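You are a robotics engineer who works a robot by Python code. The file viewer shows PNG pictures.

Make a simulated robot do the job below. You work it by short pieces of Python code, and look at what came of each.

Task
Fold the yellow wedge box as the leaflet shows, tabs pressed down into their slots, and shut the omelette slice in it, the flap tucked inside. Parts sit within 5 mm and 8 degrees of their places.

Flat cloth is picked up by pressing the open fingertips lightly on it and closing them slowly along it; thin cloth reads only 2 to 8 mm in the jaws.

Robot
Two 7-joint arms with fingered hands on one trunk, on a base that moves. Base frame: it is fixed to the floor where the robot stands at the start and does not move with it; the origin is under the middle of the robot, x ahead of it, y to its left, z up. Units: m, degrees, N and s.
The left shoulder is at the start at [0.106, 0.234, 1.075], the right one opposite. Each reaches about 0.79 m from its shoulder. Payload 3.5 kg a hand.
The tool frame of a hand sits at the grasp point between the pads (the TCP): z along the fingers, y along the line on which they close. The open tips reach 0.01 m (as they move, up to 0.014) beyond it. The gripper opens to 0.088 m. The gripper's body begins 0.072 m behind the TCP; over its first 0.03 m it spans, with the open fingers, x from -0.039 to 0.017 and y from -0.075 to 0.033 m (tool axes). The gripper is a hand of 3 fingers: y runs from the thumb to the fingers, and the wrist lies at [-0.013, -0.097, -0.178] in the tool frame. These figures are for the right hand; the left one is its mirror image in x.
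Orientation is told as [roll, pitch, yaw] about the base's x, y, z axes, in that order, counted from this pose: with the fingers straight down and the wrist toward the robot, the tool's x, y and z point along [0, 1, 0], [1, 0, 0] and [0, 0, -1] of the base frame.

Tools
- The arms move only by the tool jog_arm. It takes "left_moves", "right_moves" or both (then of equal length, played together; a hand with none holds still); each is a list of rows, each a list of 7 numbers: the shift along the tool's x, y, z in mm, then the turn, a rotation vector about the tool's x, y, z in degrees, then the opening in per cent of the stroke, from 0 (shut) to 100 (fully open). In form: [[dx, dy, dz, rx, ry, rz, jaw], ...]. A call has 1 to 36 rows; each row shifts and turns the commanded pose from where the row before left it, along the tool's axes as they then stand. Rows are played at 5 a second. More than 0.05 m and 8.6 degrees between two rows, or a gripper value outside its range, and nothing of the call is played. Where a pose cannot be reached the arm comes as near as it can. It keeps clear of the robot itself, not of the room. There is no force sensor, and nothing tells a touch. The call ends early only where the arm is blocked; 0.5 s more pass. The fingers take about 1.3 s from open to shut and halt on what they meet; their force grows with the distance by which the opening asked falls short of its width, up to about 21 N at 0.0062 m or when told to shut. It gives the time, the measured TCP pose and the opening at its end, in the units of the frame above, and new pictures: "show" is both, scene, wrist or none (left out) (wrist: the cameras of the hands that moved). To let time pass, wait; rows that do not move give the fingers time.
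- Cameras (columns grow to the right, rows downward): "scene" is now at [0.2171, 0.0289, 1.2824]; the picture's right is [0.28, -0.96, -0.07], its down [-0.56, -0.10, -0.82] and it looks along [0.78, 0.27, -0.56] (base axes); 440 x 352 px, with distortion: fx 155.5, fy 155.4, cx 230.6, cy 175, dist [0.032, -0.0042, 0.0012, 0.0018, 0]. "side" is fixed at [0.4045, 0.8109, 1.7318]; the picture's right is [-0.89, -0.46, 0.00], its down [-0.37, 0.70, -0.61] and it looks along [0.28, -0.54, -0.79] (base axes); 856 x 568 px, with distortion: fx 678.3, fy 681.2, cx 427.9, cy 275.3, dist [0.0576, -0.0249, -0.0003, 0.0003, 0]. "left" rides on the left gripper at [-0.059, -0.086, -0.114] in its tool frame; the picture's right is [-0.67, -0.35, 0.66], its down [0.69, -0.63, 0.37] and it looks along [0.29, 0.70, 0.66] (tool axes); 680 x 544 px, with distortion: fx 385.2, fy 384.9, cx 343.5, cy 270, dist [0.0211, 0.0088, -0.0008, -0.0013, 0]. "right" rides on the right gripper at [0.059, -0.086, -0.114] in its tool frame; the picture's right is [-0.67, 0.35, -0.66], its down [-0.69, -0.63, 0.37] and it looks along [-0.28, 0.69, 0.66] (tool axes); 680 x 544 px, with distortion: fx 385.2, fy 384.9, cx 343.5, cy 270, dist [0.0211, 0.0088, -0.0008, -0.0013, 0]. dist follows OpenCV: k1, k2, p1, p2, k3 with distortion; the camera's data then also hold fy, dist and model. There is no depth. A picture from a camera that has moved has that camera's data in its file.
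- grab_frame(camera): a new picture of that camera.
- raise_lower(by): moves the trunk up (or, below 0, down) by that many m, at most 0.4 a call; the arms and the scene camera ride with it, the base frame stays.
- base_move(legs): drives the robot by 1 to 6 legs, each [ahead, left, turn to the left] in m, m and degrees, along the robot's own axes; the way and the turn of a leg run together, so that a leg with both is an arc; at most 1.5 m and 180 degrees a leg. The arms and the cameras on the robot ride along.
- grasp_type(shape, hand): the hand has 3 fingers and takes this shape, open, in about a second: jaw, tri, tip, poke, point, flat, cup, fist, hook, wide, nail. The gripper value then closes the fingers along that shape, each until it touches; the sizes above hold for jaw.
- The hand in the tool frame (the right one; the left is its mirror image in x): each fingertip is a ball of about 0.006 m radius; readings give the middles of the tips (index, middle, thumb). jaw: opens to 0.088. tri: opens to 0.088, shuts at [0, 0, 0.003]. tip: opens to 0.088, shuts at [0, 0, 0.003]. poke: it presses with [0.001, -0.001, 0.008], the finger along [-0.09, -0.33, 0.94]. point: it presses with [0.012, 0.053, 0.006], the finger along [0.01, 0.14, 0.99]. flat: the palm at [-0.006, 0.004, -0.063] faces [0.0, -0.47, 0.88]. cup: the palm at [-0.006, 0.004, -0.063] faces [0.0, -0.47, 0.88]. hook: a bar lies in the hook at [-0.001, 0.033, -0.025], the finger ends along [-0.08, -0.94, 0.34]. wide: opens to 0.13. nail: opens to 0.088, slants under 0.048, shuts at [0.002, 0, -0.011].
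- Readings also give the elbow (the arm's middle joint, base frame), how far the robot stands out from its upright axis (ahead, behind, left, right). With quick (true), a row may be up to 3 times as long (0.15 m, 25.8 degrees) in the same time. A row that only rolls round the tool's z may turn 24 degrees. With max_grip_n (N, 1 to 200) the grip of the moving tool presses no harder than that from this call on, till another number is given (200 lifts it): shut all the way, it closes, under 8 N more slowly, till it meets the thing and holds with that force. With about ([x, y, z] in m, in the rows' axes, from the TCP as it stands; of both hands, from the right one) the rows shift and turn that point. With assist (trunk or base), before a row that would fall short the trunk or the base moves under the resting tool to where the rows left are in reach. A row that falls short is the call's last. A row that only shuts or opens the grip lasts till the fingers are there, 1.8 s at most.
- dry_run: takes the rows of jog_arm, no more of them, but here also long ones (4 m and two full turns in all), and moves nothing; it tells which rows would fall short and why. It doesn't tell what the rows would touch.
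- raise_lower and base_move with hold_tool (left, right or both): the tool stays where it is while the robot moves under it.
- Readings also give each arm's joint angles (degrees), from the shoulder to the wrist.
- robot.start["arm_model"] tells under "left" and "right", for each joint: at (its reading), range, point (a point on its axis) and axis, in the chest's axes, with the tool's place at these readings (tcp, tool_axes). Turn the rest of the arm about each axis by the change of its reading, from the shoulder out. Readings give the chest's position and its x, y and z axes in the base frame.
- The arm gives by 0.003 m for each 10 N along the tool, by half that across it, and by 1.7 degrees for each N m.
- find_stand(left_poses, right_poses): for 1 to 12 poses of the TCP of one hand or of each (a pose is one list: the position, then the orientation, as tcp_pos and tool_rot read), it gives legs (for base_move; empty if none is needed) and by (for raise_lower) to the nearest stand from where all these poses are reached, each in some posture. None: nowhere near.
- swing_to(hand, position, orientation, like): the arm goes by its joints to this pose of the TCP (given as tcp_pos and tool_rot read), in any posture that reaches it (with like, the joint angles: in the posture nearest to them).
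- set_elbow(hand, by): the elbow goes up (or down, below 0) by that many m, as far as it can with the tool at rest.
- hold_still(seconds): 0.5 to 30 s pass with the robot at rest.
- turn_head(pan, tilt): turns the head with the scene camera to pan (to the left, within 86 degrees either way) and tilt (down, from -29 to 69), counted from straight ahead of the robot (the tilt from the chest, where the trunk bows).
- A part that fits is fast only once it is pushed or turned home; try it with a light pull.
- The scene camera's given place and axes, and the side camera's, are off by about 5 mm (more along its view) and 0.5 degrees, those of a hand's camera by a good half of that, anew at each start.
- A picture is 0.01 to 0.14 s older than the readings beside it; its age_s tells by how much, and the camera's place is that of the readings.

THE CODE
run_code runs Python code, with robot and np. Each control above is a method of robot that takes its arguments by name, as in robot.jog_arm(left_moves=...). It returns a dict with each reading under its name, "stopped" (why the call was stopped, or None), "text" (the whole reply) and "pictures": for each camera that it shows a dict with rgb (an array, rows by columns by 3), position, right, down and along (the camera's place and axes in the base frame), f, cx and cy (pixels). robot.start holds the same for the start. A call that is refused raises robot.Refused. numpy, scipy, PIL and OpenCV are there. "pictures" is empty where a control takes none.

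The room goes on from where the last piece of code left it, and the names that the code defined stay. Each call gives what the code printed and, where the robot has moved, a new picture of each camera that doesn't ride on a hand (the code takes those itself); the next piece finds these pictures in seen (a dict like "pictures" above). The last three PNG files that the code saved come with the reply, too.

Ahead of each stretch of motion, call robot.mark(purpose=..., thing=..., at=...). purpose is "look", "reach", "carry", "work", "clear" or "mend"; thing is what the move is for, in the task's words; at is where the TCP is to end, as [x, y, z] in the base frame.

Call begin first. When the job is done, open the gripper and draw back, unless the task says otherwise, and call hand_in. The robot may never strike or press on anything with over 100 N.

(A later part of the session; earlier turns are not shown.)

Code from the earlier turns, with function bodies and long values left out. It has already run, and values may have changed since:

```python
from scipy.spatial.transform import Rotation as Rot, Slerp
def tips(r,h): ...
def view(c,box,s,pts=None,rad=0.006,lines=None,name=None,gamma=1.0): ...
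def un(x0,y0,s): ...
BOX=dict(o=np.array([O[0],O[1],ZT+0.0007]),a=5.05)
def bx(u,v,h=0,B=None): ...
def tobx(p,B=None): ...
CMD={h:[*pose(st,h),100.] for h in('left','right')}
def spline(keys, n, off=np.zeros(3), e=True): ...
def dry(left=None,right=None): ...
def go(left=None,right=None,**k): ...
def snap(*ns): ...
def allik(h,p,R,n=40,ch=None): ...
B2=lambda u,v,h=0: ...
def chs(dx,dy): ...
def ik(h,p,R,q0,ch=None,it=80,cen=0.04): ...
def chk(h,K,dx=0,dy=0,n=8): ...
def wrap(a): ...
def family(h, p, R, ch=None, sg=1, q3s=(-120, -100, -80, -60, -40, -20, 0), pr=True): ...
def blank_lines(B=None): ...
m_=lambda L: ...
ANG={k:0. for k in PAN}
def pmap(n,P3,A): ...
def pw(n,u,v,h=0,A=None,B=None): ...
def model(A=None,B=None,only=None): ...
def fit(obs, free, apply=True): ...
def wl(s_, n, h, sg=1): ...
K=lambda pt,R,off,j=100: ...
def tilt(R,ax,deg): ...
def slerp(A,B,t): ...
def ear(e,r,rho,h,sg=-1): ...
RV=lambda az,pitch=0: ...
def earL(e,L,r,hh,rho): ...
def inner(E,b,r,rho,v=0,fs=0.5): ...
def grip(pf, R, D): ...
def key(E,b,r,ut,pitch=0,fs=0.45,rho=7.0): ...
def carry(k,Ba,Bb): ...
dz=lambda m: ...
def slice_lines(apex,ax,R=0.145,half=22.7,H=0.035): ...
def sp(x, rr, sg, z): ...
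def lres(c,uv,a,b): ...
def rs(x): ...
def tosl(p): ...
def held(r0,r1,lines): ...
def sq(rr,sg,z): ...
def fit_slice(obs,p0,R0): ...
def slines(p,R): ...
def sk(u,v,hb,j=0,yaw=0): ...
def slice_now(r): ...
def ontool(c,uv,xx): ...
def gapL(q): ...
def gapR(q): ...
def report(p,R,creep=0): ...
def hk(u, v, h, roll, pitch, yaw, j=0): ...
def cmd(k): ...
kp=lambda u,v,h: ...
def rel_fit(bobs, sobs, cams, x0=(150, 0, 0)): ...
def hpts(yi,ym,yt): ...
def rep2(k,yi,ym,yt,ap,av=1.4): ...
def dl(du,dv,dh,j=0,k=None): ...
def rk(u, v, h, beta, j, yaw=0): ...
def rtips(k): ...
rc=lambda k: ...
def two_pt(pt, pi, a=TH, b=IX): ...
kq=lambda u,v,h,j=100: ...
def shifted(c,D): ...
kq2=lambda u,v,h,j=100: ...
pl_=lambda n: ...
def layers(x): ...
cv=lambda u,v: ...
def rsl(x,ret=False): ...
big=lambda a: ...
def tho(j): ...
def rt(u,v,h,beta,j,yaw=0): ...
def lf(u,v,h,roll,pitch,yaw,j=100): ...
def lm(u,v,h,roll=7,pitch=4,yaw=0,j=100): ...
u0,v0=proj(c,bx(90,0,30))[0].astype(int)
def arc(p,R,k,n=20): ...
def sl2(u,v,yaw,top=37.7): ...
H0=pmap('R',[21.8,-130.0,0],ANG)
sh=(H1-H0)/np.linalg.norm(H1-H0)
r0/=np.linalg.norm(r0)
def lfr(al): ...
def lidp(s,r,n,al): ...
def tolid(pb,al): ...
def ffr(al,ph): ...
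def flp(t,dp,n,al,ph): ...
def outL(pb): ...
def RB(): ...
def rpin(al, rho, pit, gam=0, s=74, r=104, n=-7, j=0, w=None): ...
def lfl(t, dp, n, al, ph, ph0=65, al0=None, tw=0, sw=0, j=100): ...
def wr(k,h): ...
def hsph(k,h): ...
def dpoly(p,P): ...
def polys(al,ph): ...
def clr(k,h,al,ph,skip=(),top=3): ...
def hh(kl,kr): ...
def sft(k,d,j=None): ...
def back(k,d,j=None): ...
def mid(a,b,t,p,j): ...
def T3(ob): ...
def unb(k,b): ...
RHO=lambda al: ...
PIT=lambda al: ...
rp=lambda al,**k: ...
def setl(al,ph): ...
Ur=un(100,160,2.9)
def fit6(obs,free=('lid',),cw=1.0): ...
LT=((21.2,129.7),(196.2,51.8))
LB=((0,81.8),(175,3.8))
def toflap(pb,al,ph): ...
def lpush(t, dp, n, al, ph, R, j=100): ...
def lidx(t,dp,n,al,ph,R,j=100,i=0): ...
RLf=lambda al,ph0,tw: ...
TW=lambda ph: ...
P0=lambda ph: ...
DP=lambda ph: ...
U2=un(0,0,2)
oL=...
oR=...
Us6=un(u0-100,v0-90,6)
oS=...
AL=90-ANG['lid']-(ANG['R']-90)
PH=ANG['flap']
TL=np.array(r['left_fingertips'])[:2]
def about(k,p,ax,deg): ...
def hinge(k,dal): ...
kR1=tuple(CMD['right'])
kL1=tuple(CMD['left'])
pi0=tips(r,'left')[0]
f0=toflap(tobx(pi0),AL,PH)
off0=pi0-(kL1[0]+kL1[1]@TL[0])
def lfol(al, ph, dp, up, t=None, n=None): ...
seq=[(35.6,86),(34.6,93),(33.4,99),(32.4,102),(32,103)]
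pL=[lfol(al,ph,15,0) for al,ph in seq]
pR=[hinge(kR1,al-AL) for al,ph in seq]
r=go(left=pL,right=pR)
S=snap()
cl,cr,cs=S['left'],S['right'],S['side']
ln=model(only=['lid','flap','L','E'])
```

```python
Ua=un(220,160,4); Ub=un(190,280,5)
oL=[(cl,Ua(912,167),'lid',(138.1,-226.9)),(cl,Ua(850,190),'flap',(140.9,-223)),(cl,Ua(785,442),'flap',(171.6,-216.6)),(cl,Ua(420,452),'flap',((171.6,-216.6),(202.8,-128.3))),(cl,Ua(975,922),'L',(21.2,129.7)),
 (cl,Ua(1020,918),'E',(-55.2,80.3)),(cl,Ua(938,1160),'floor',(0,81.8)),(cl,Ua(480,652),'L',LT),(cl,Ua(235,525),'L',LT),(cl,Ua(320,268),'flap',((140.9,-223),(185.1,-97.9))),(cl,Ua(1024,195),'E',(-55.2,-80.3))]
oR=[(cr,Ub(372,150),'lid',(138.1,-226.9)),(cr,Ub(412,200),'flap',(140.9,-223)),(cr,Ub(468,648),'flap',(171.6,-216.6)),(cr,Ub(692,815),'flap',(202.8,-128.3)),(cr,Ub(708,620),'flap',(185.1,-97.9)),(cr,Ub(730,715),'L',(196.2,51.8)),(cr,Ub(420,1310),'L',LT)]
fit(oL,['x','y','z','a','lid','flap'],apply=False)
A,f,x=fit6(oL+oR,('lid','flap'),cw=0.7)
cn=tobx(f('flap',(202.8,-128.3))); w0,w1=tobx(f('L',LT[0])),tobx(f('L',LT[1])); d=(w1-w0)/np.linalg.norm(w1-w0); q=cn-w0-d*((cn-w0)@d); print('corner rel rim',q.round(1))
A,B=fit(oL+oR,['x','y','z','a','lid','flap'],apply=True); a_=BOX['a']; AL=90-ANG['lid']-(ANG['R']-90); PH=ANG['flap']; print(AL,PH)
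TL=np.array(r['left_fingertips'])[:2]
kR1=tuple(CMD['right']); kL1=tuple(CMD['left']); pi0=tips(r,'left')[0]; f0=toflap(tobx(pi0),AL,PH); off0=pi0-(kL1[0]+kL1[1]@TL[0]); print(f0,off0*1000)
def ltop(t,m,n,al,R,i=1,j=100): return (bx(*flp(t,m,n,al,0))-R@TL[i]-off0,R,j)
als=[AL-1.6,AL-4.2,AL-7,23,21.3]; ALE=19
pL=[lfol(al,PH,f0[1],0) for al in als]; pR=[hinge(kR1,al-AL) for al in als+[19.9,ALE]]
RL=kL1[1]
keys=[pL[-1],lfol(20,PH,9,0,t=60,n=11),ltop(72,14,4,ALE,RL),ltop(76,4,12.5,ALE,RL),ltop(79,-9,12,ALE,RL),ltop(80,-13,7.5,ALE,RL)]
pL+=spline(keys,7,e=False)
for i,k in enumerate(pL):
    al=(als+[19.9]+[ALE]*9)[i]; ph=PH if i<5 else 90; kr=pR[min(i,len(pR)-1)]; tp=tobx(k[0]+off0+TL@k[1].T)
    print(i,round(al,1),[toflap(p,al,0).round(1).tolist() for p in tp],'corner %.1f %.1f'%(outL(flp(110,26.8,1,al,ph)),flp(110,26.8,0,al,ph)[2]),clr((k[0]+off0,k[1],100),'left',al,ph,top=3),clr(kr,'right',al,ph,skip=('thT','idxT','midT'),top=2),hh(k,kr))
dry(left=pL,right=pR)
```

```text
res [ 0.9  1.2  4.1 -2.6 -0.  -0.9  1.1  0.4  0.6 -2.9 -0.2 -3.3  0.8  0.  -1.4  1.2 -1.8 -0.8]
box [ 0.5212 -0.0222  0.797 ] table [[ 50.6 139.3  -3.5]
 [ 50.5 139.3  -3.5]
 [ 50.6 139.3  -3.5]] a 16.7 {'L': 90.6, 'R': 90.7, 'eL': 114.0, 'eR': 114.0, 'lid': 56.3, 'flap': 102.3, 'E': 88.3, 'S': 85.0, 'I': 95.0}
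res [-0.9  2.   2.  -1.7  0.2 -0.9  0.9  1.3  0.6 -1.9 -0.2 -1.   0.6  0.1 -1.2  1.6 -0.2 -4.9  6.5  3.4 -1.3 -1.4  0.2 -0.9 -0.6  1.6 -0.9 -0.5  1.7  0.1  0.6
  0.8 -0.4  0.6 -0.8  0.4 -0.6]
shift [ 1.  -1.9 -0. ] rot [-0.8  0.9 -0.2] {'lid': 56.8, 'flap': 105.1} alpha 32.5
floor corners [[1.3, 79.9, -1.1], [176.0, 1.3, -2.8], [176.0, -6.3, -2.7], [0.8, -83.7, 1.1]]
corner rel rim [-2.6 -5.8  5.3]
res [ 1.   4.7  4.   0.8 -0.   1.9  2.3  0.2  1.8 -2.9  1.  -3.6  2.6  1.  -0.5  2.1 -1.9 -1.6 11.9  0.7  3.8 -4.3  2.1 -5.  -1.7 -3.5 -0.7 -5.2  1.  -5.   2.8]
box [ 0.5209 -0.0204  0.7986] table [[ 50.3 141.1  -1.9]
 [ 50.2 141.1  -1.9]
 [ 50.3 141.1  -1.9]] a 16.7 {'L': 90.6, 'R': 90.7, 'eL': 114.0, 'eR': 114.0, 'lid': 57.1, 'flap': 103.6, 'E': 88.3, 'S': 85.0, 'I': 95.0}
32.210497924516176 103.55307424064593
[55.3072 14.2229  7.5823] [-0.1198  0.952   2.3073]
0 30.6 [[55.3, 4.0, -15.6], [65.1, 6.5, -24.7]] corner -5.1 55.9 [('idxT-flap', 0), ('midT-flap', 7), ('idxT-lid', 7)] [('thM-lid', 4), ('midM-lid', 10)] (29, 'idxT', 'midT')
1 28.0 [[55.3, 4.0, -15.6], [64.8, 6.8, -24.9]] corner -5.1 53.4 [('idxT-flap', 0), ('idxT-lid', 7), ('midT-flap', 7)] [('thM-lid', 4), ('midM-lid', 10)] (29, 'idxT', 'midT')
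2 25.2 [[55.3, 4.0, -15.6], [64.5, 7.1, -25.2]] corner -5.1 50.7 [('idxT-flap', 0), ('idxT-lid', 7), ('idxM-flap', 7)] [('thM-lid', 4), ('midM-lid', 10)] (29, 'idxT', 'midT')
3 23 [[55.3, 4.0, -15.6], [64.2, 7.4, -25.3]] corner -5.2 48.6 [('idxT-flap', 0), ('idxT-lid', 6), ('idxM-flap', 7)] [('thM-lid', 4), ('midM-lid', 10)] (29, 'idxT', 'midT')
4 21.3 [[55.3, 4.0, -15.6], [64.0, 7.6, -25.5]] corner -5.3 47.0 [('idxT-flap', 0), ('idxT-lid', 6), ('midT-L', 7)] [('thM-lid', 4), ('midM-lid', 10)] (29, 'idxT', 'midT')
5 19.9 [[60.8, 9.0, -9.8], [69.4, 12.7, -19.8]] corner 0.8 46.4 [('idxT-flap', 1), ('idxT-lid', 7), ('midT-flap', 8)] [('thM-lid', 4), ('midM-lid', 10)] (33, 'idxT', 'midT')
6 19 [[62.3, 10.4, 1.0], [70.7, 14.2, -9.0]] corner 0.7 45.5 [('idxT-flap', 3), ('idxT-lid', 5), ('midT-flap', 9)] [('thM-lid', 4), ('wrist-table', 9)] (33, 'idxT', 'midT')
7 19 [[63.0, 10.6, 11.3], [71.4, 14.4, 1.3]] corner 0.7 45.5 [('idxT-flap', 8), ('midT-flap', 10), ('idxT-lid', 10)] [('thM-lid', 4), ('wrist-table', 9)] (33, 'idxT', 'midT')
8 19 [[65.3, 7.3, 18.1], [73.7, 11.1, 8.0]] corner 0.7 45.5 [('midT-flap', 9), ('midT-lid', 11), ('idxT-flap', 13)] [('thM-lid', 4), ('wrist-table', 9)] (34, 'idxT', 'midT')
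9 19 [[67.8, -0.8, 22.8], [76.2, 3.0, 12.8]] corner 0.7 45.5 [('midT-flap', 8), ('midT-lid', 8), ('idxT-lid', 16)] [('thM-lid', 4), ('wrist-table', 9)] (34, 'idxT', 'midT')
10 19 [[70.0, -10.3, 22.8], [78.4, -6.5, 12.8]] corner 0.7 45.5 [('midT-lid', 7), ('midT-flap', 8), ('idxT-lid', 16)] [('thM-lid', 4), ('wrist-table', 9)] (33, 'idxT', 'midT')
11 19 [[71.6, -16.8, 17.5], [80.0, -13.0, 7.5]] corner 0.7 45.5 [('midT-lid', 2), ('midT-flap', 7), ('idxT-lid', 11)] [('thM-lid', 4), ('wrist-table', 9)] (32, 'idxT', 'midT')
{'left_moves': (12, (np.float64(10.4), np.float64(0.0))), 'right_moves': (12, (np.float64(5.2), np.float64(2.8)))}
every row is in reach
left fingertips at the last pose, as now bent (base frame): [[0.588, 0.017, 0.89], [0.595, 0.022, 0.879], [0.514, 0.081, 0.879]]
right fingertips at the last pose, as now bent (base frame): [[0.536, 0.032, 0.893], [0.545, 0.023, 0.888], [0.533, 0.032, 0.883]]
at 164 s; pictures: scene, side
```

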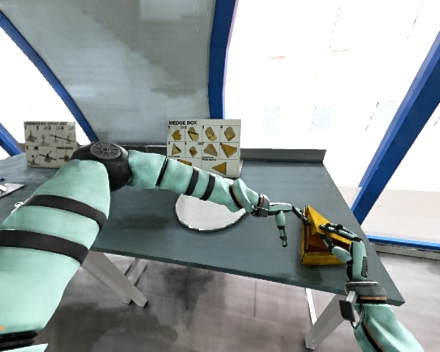

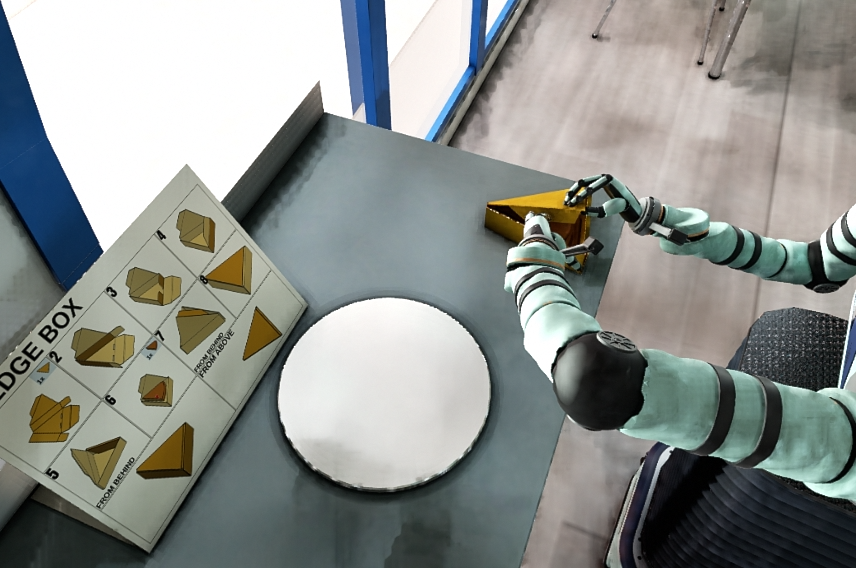

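```python
als=[AL-1.7,AL-4.6,AL-7.7,22,20.1]; ALE=18
pL=[lfol(al,PH,f0[1],0) for al in als]; pR=[hinge(kR1,al-AL) for al in als+[18.8,ALE]]
keys=[pL[-1],lfol(19,PH,9,0,t=58,n=12.5),ltop(71,14.5,4,ALE,RL),ltop(75,4,12.5,ALE,RL),ltop(78,-9,12,ALE,RL),ltop(79,-13,7.5,ALE,RL)]
pL+=spline(keys,7,e=False)
robot.mark(purpose='work',thing='lid with its flap',at=[float(v) for v in pR[-1][0]])
r=go(left=pL,right=pR)
S=snap(); cl,cr,cs=S['left'],S['right'],S['side']
setl(ALE,90)
print('left tips',[toflap(p,ALE,0).round(1).tolist() for p in tobx(tips(r,'left'))])
print('right tips lid',[tolid(p,ALE).round(1).tolist() for p in tobx(tips(r,'right'))])
ln=model(only=['lid','flap','L','E'])
view(cl,(220,160,580,520),3.5,name='a.png',gamma=0.7)
view(cr,(160,280,460,544),4.4,name='b.png',gamma=0.5)
view(cs,(u0-100,v0-90,u0+110,v0+100),6,name='c.png')
```

```text
t 167.1 stopped None
left tcp [0.5508 0.0517 0.8834] rot [-42.0, -4.7, -38.7] err mm [-0.  -0.1  1.3] deg [ 0.   0.  -0.1] open 0.0871
   tips tool [[-5.5, 49.3, 3.7], [9.2, 51.5, 2.5], [0.1, -50.7, 0.9]] box [[71.8, 16.4, 89.8], [83.1, 20.6, 81.0], [20.3, 101.7, 79.9]]
   q [114.3, 42.6, -112.1, 90.7, 8.3, 14.9, 136.2] elbow [0.4029, 0.4256, 1.1428]
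right tcp [0.5349 0.0278 0.8884] rot [80.9, -51.8, -39.7] err mm [0.6 1.4 0.9] deg [ 0.2 -0.1 -0. ] open 0.0002
   tips tool [[5.5, 0.8, 3.2], [-8.2, 4.7, 3.9], [0.5, -7.4, 2.5]] box [[28.7, 47.2, 93.5], [34.8, 35.5, 88.1], [26.8, 47.5, 84.1]]
   q [7.4, 1.2, -9.1, 116.5, -64.2, 9.9, 103.4] elbow [0.0897, -0.1166, 0.7557]
left tips [[70.5, -19.8, 16.1], [81.2, -13.4, 8.0], [-4.3, 33.5, -23.8]]
right tips lid [[78.7, 112.8, 5.6], [79.4, 98.6, 4.6], [77.0, 110.8, -3.6]]
at 167 s; pictures: scene, side, a.png, b.png, c.png
```

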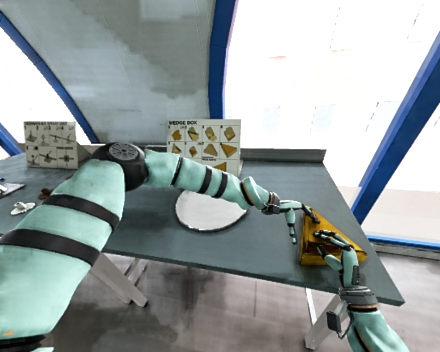

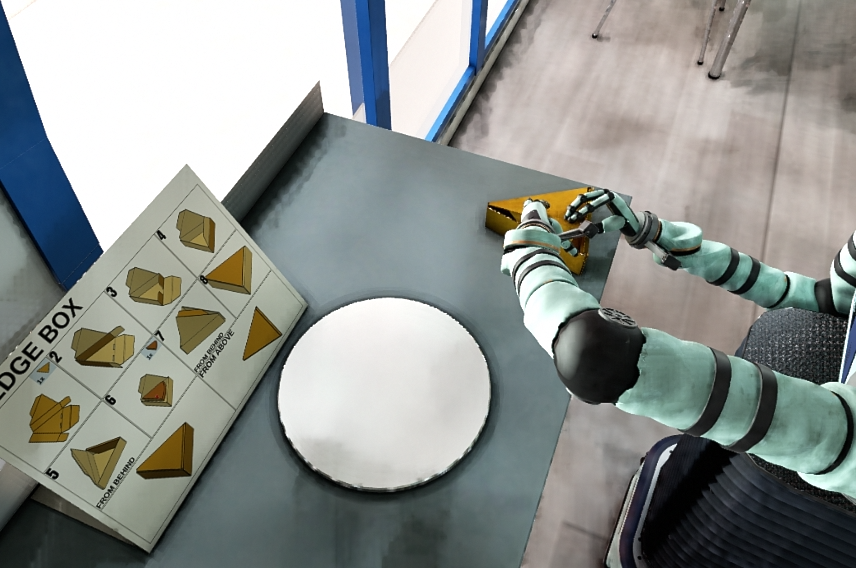

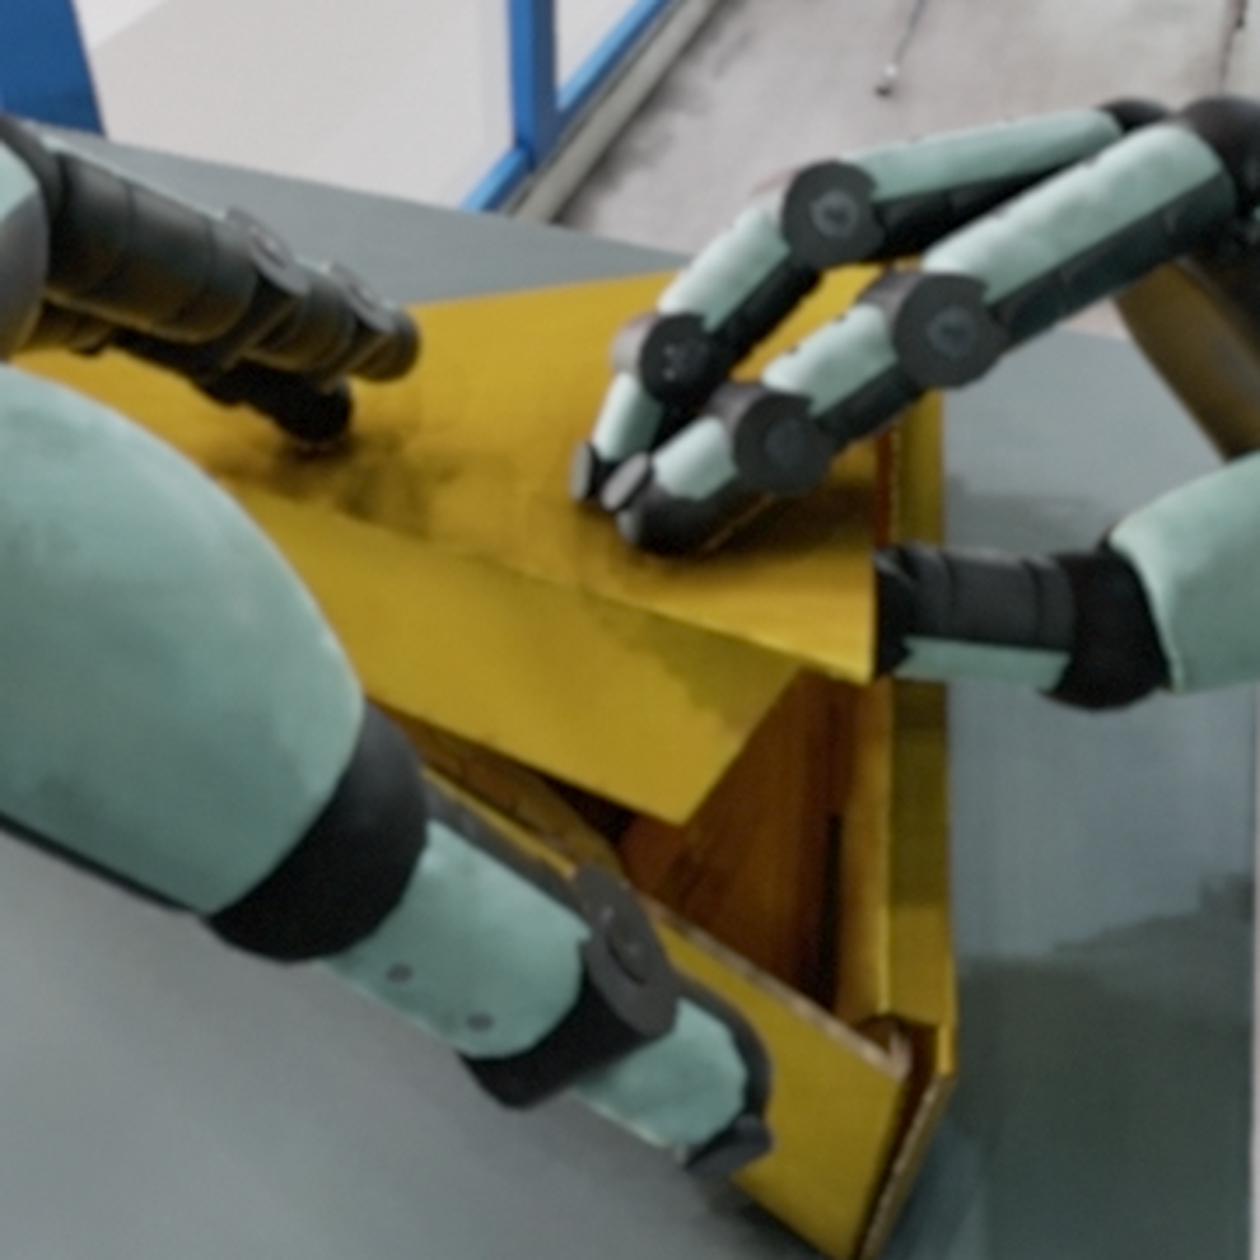

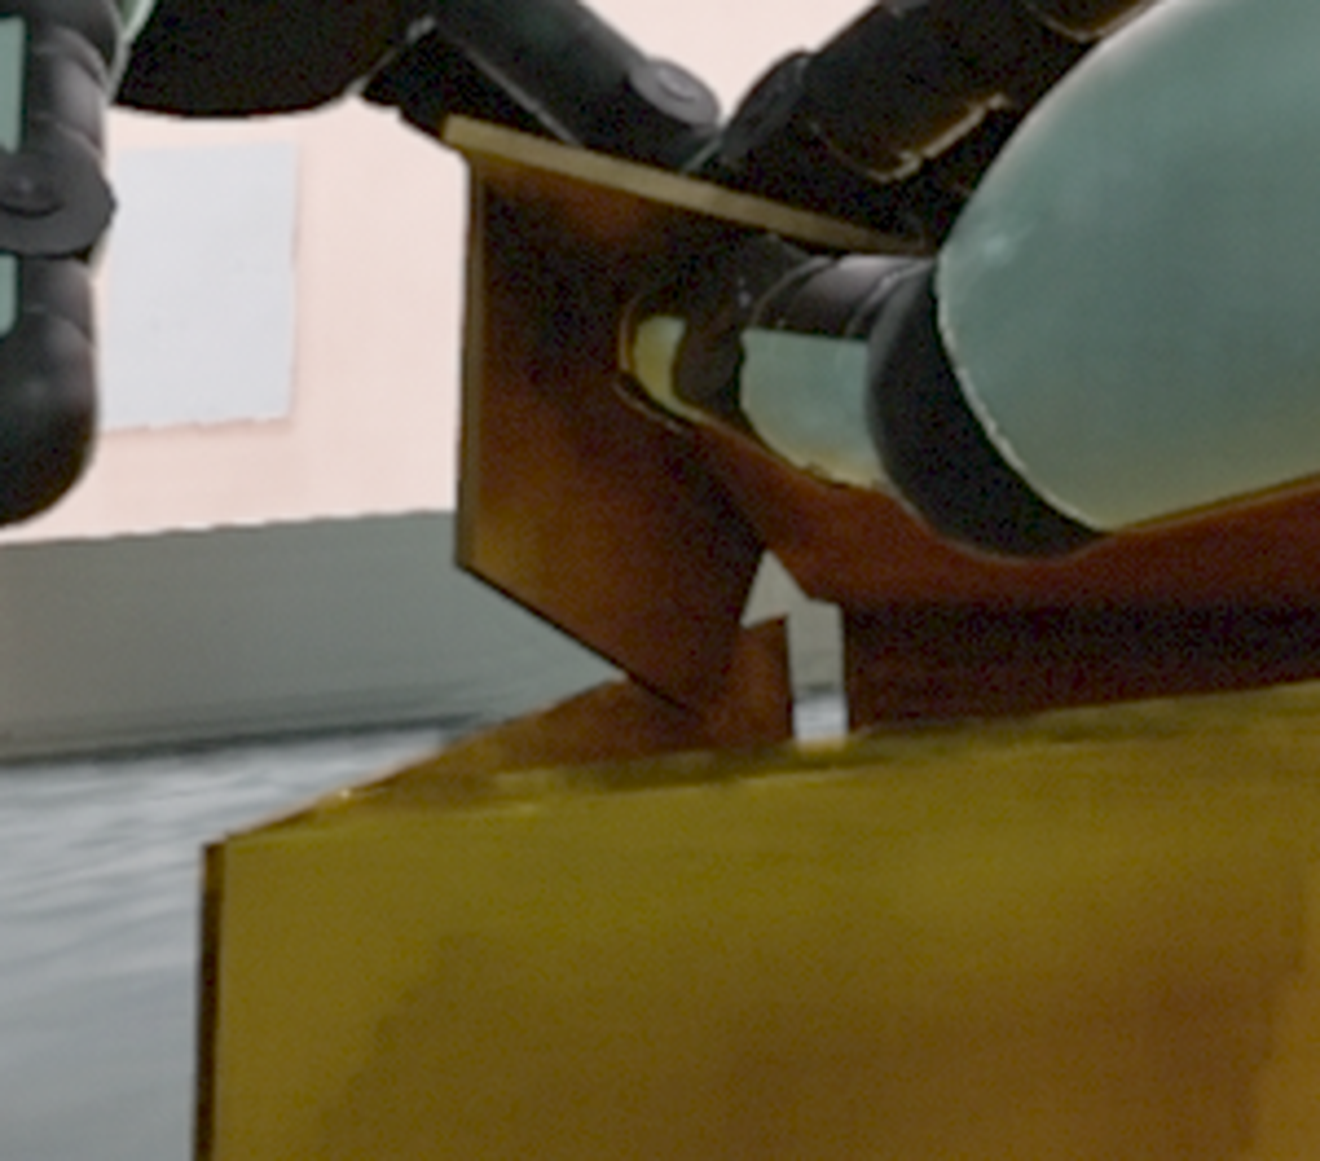

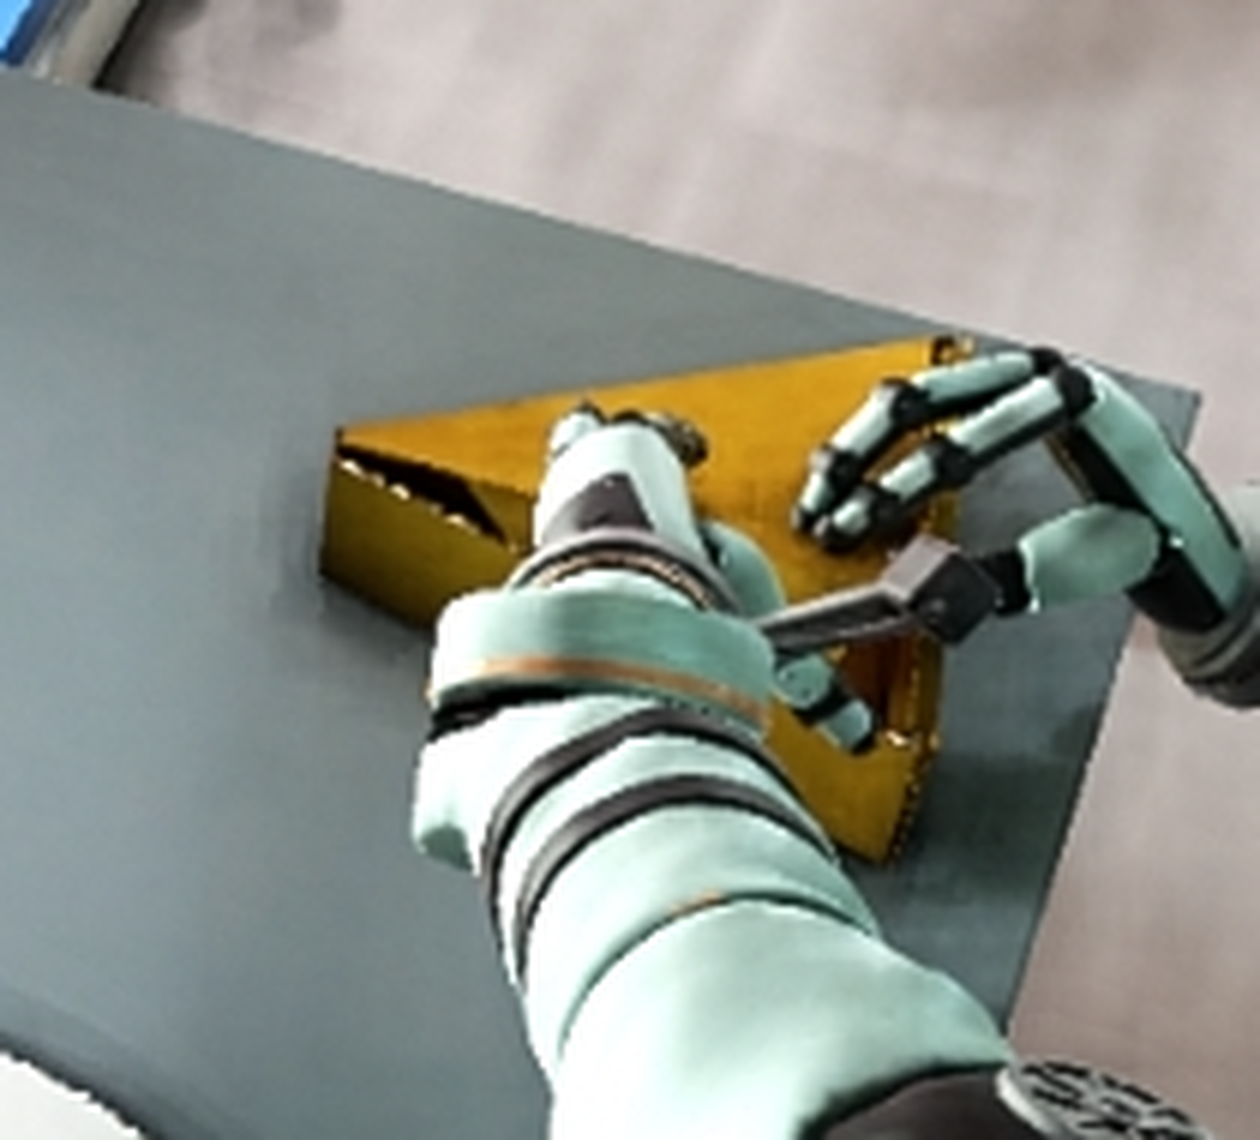

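```python
Ua=un(220,160,3.5); Ub=un(160,280,4.4)
HG=((196.8,-53.0),(21.8,-130))
oL=[(cl,Ua(803,667),'flap',(140.9,-223)),(cl,Ua(682,822),'flap',(171.6,-216.6)),(cl,Ua(905,1075),'L',(21.2,129.7)),(cl,Ua(950,1072),'E',(-55.2,80.3)),(cl,Ua(680,918),'L',LT),
 (cl,Ua(420,308),'R',HG),(cl,Ua(670,271),'R',HG),(cl,Ua(230,490),'flap',((140.9,-223),(185.1,-97.9))),(cl,Ua(888,1015),'S',(-60.9,75.5)),(cl,Ua(390,700),'flap',((171.6,-216.6),(202.8,-128.3))),(cl,Ua(760,1205),'floor',LB)]
oR=[(cr,Ub(474,165),'flap',(140.9,-223)),(cr,Ub(462,565),'flap',(171.6,-216.6)),(cr,Ub(705,722),'flap',(202.8,-128.3)),(cr,Ub(762,543),'flap',(185.1,-97.9)),(cr,Ub(786,612),'L',(196.2,51.8)),(cr,Ub(490,730),'L',LT),(cr,Ub(222,845),'E',(-55.2,80.3))]
oS=[(cs,Us6(336,432),'R',(196.8,-53)),(cs,Us6(322,575),'floor',(175,3.8)),(cs,Us6(885,862),'floor',(0,81.8)),(cs,Us6(395,490),'L',LT),(cs,Us6(965,340),'E',(-55.2,-80.3))]
A,f,x=fit6(oL+oR+oS,('lid','flap','L'),cw=0.7)
A,B=fit(oL+oR+oS,['x','y','z','a','lid','flap'],apply=True); a_=BOX['a']; AL=90-ANG['lid']-(ANG['R']-90); PH=ANG['flap']; print(AL,PH)
print('left tips',[toflap(p,AL,0).round(1).tolist() for p in tobx(tips(r,'left'))])
print('right tips lid',[tolid(p,AL).round(1).tolist() for p in tobx(tips(r,'right'))])
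ln=model(only=['lid','flap','L','E','S'])
view(cl,(220,160,580,520),3.5,name='a.png',gamma=0.7,lines=ln,pts=tips(r,'left'))
view(cr,(160,280,460,544),4.4,name='b.png',gamma=0.5,lines=ln)
```

```text
res [ 2.6 -0.7  1.6 -0.2  0.3  0.2 -3.7  0.8  1.5 -0.   0.5  0.4 -1.6 -0.2  0.3 -2.   0.6  0.5  0.2  0.5 -1.6 -0.3 -0.7 -1.   1.7  0.8 -1.3 -0.4 -1.2  0.3  1.1
  0.3 -0.1 -0.2  0.7 -0.4  0.2 -1.3  0.3 -0.3  0.4 -1.1  0.1 -0.4  0.6  0.1 -0. ]
shift [-4.   1.8  0. ] rot [-1.5  0.8 -1.4] {'lid': 70.8, 'flap': 91.8, 'L': 91.3} alpha 18.6
floor corners [[-2.1, 83.6, -2.2], [171.0, 1.5, -2.4], [170.9, -6.1, -2.2], [-5.9, -79.9, 2.2]]
res [ 4.6 -0.4  1.9  1.3 -0.2  2.1 -3.5  1.2  3.  -3.2 -3.8  0.7 -1.4  0.3  1.8  0.7  6.8  1.3  3.2 -0.4 -1.7 -2.1  0.4 -2.1  1.1 -0.7  0.6  5.2 -5.6  0.6  0.9
  0.1  0.2 -0.2  1.  -0.4  0.   0.2]
box [ 0.5174 -0.0188  0.7966] table [[ 46.8 142.7  -3.9]
 [ 46.7 142.8  -3.9]
 [ 46.8 142.7  -3.9]] a 15.5 {'L': 90.6, 'R': 90.7, 'eL': 114.0, 'eR': 114.0, 'lid': 71.0, 'flap': 90.9, 'E': 88.3, 'S': 85.0, 'I': 95.0}
18.352306834139355 90.90937128492999
left tips [[72.7, -19.2, 18.2], [83.3, -12.6, 10.0], [-3.2, 32.3, -22.2]]
right tips lid [[79.7, 111.0, 7.6], [80.6, 96.8, 6.7], [77.9, 109.0, -1.6]]
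at 167 s; pictures: a.png, b.png
```

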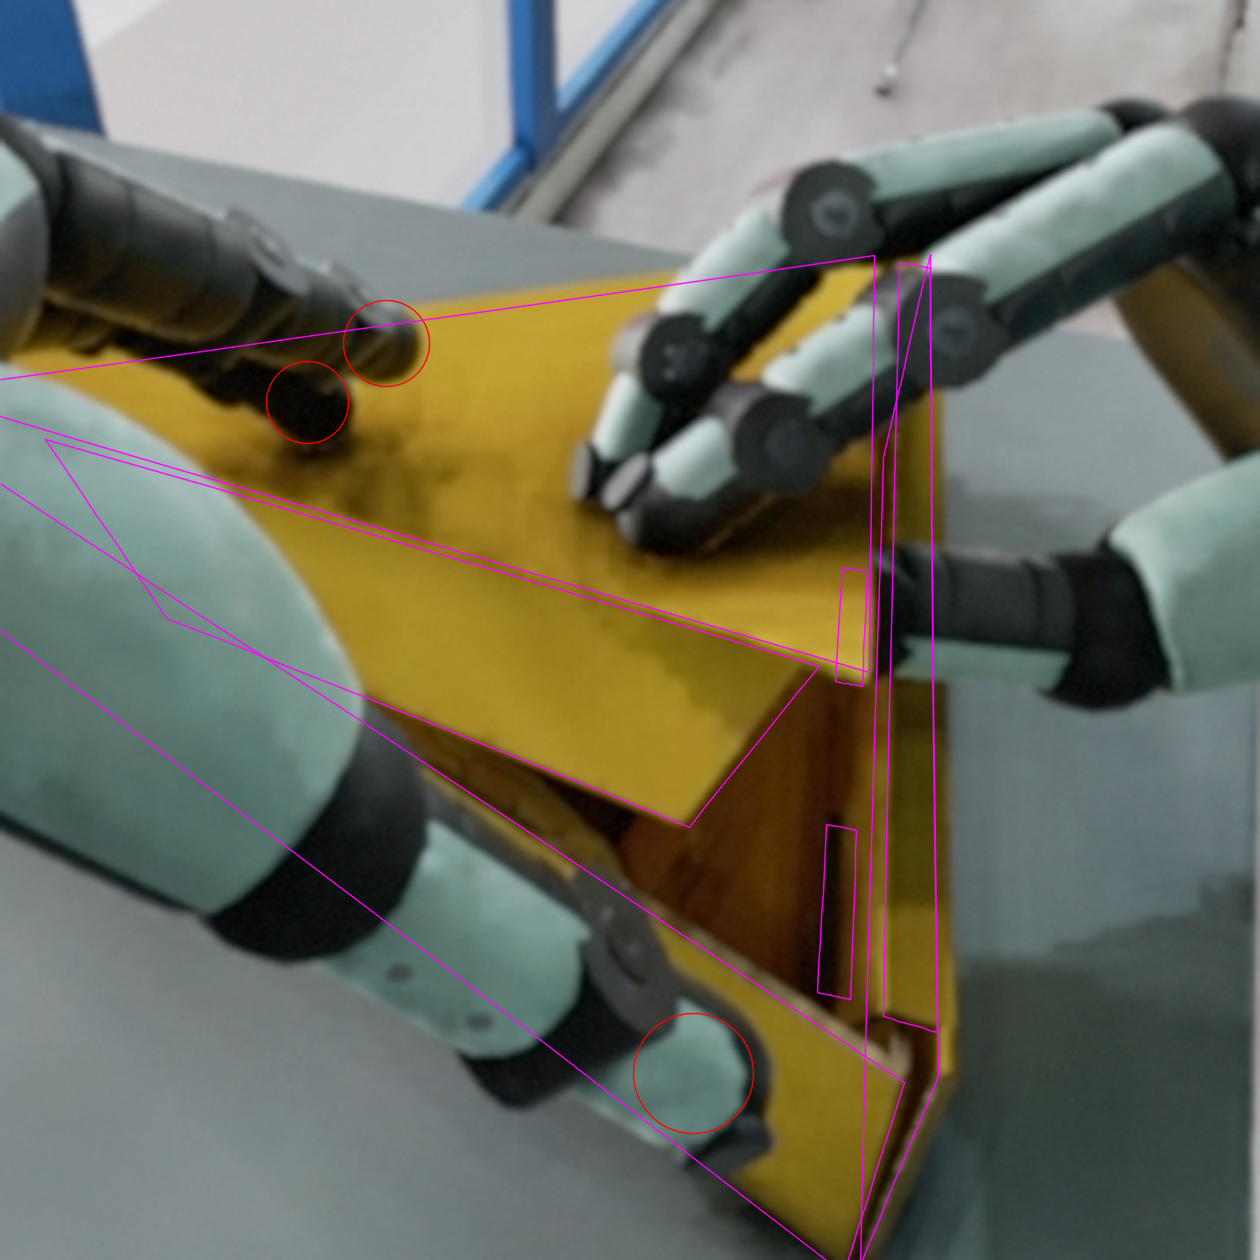

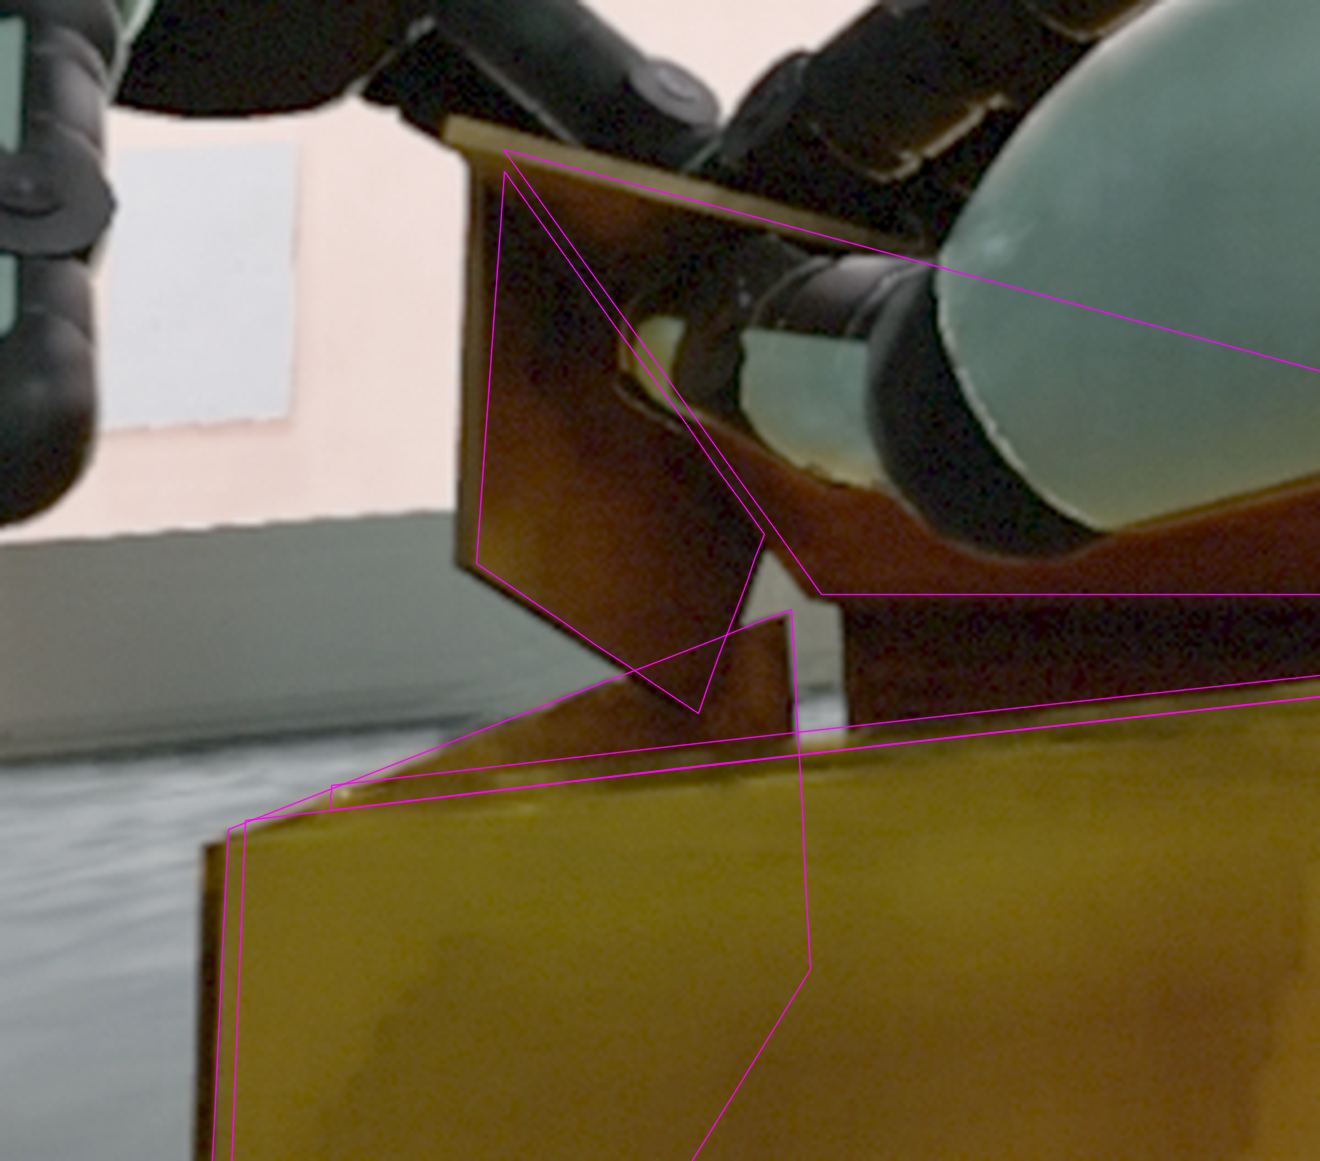

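```python
BOX['o'][2]=0.8005
TL=np.array(r['left_fingertips'])[:2]; kL1=tuple(CMD['left']); kR1=tuple(CMD['right']); pm0=tips(r,'left')[1]; off0=pm0-(kL1[0]+kL1[1]@TL[1])
b0=tobx(pm0); print(b0,off0*1000)
zend=53.3+7+3.5
def lp(fr,dz=None):
    h=b0[2]+(zend-b0[2])*fr; return sft(kL1,r0*4.5*(1-(1-fr)**1.7)+np.array([0,0,h-b0[2]]))
frs=[0.12,0.17,0.17,0.17,0.19,0.27,0.42,0.6,0.77,0.9,0.97,1.0]
pL=[lp(f_) for f_ in frs]
ds=[0,1,7,18,31,44,55,64,71,76,79,80]; js=[10,12,13,14,18,26,38,50,62,74,86,98]; up=[0,0,0,0,1,3,6,9,11,13,14,14]
pR=[sft(kR1,-sh*d+np.array([0,0,u_]),j) for d,j,u_ in zip(ds,js,up)]
pR[-1]=(pR[-1][0],pR[-1][1],100)
for i,(kl,kr) in enumerate(zip(pL,pR)):
    al=17-14.3*max(0,(frs[i]-0.17)/0.83)
    print(i,round(al,1),clr(kr,'right',al,90,skip=('wrist',),top=3),clr(kl,'left',al,90,skip=('midT',),top=2),hh(kl,kr))
d=dry(left=pL,right=pR)
```

```text
[85.5761 19.8138 79.1329] [-0.0627 -0.1081  1.2625]
0 17.0 [('thT-lid', 0), ('midT-lid', 3), ('thM-lid', 6)] [('idxT-lid', 7), ('midM-flap', 8)] (28, 'idxT', 'midT')
1 17.0 [('thT-lid', 1), ('midT-lid', 4), ('thM-lid', 6)] [('idxT-lid', 6), ('midM-flap', 8)] (29, 'idxT', 'midT')
2 17.0 [('thT-lid', 1), ('midT-lid', 4), ('thM-E', 8)] [('idxT-lid', 6), ('midM-flap', 8)] (33, 'idxT', 'midT')
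3 17.0 [('thT-lid', 2), ('midT-lid', 4), ('idxT-lid', 9)] [('idxT-lid', 6), ('midM-flap', 8)] (42, 'idxT', 'midT')
4 16.7 [('thT-lid', 6), ('midT-lid', 7), ('idxT-lid', 13)] [('idxT-lid', 6), ('midM-flap', 8)] (54, 'idxT', 'midT')
5 15.3 [('midT-lid', 17), ('thT-lid', 17), ('thT-E', 18)] [('idxT-lid', 6), ('midM-flap', 8)] (66, 'idxT', 'midT')
6 12.7 [('thT-E', 25), ('thT-S', 25), ('thT-lid', 29)] [('idxT-lid', 7), ('midM-flap', 9)] (75, 'thT', 'thT')
7 9.6 [('thT-E', 33), ('thT-S', 33), ('thT-lid', 39)] [('idxT-lid', 7), ('midM-lid', 9)] (82, 'thT', 'thT')
8 6.7 [('thT-E', 40), ('thT-S', 40), ('thT-lid', 47)] [('idxT-lid', 8), ('midM-lid', 10)] (88, 'thT', 'thT')
9 4.4 [('thT-E', 45), ('thT-S', 45), ('thT-lid', 54)] [('idxT-lid', 9), ('midM-lid', 11)] (93, 'thT', 'thT')
10 3.2 [('thT-E', 49), ('thT-S', 49), ('thT-lid', 58)] [('idxT-lid', 9), ('midM-lid', 11)] (95, 'thT', 'thT')
11 2.7 [('thT-E', 52), ('thT-S', 52), ('thT-table', 55)] [('idxT-lid', 9), ('midM-lid', 11)] (96, 'thT', 'thT')
{'left_moves': (12, (np.float64(2.9), np.float64(0.0))), 'right_moves': (12, (np.float64(13.1), np.float64(0.0)))}
every row is in reach
left fingertips at the last pose, as now bent (base frame): [[0.583, 0.02, 0.873], [0.592, 0.026, 0.864], [0.509, 0.085, 0.863]]
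right fingertips at the last pose, as now bent (base frame): [[0.474, -0.018, 0.905], [0.483, -0.027, 0.9], [0.471, -0.018, 0.896]]
at 167 s; pictures: scene, side
```

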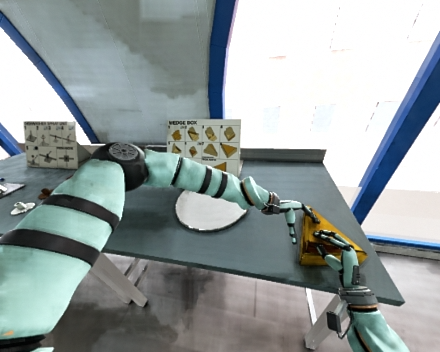

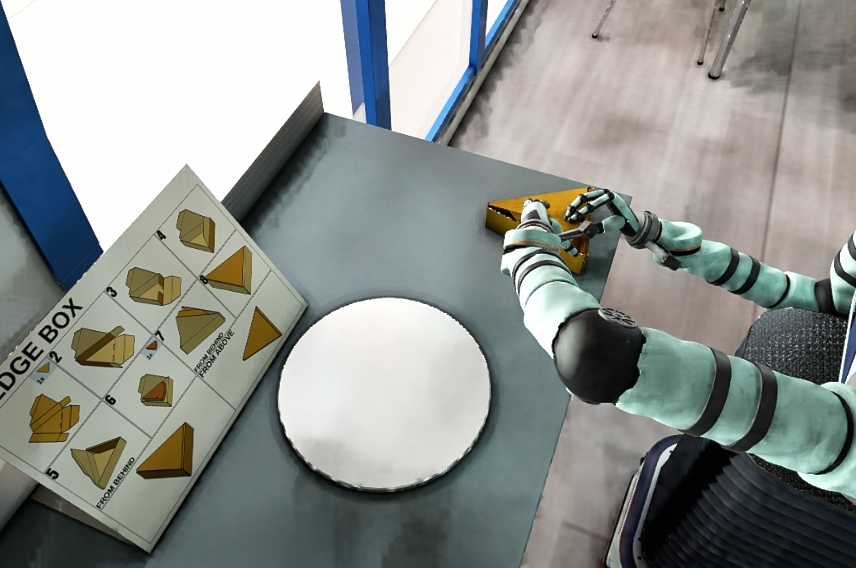

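```python
js=[15,20,20,20,23,30,41,53,65,77,89,100]
pR=[sft(kR1,-sh*d+np.array([0,0,u_]),j) for d,j,u_ in zip(ds,js,up)]
robot.mark(purpose='work',thing='lid of the yellow wedge box',at=[float(v) for v in pL[-1][0]])
r=go(left=pL,right=pR)
S=snap(); cl,cr,cs=S['left'],S['right'],S['side']
setl(3,90)
view(cl,(180,160,580,544),3.2,name='a.png',gamma=0.7)
view(cr,(120,280,680,544),2.4,name='b.png',gamma=0.55)
view(cs,(u0-100,v0-90,u0+110,v0+100),6,name='c.png')
```

```text
t 170.0 stopped None
left tcp [0.5483 0.0547 0.8678] rot [-42.0, -4.6, -38.7] err mm [ 0.3 -0.5  1. ] deg [ 0.1  0.1 -0.1] open 0.0863
   tips tool [[-5.5, 49.3, 3.7], [9.0, 49.6, 2.7], [0.1, -50.7, 0.9]] box [[72.8, 18.9, 72.2], [82.6, 24.7, 63.3], [19.4, 103.2, 62.5]]
   q [111.8, 42.6, -111.2, 90.8, 8.2, 13.9, 134.8] elbow [0.4097, 0.4261, 1.1336]
right tcp [ 0.474  -0.0223  0.9016] rot [80.9, -51.5, -39.8] err mm [1.4 2.3 0.5] deg [ 0.4  0.1 -0.1] open 0.0811
   tips tool [[5.1, 47.2, 2.7], [-9.1, 48.8, 3.6], [0.4, -48.6, 1.4]] box [[-25.3, -11.0, 140.9], [-19.5, -21.7, 133.3], [-58.9, 34.0, 63.2]]
   q [-4.3, 8.9, -6.7, 129.3, -61.9, 10.2, 109.0] elbow [0.0282, -0.1582, 0.7674]
at 170 s; pictures: scene, side, a.png, b.png, c.png
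```

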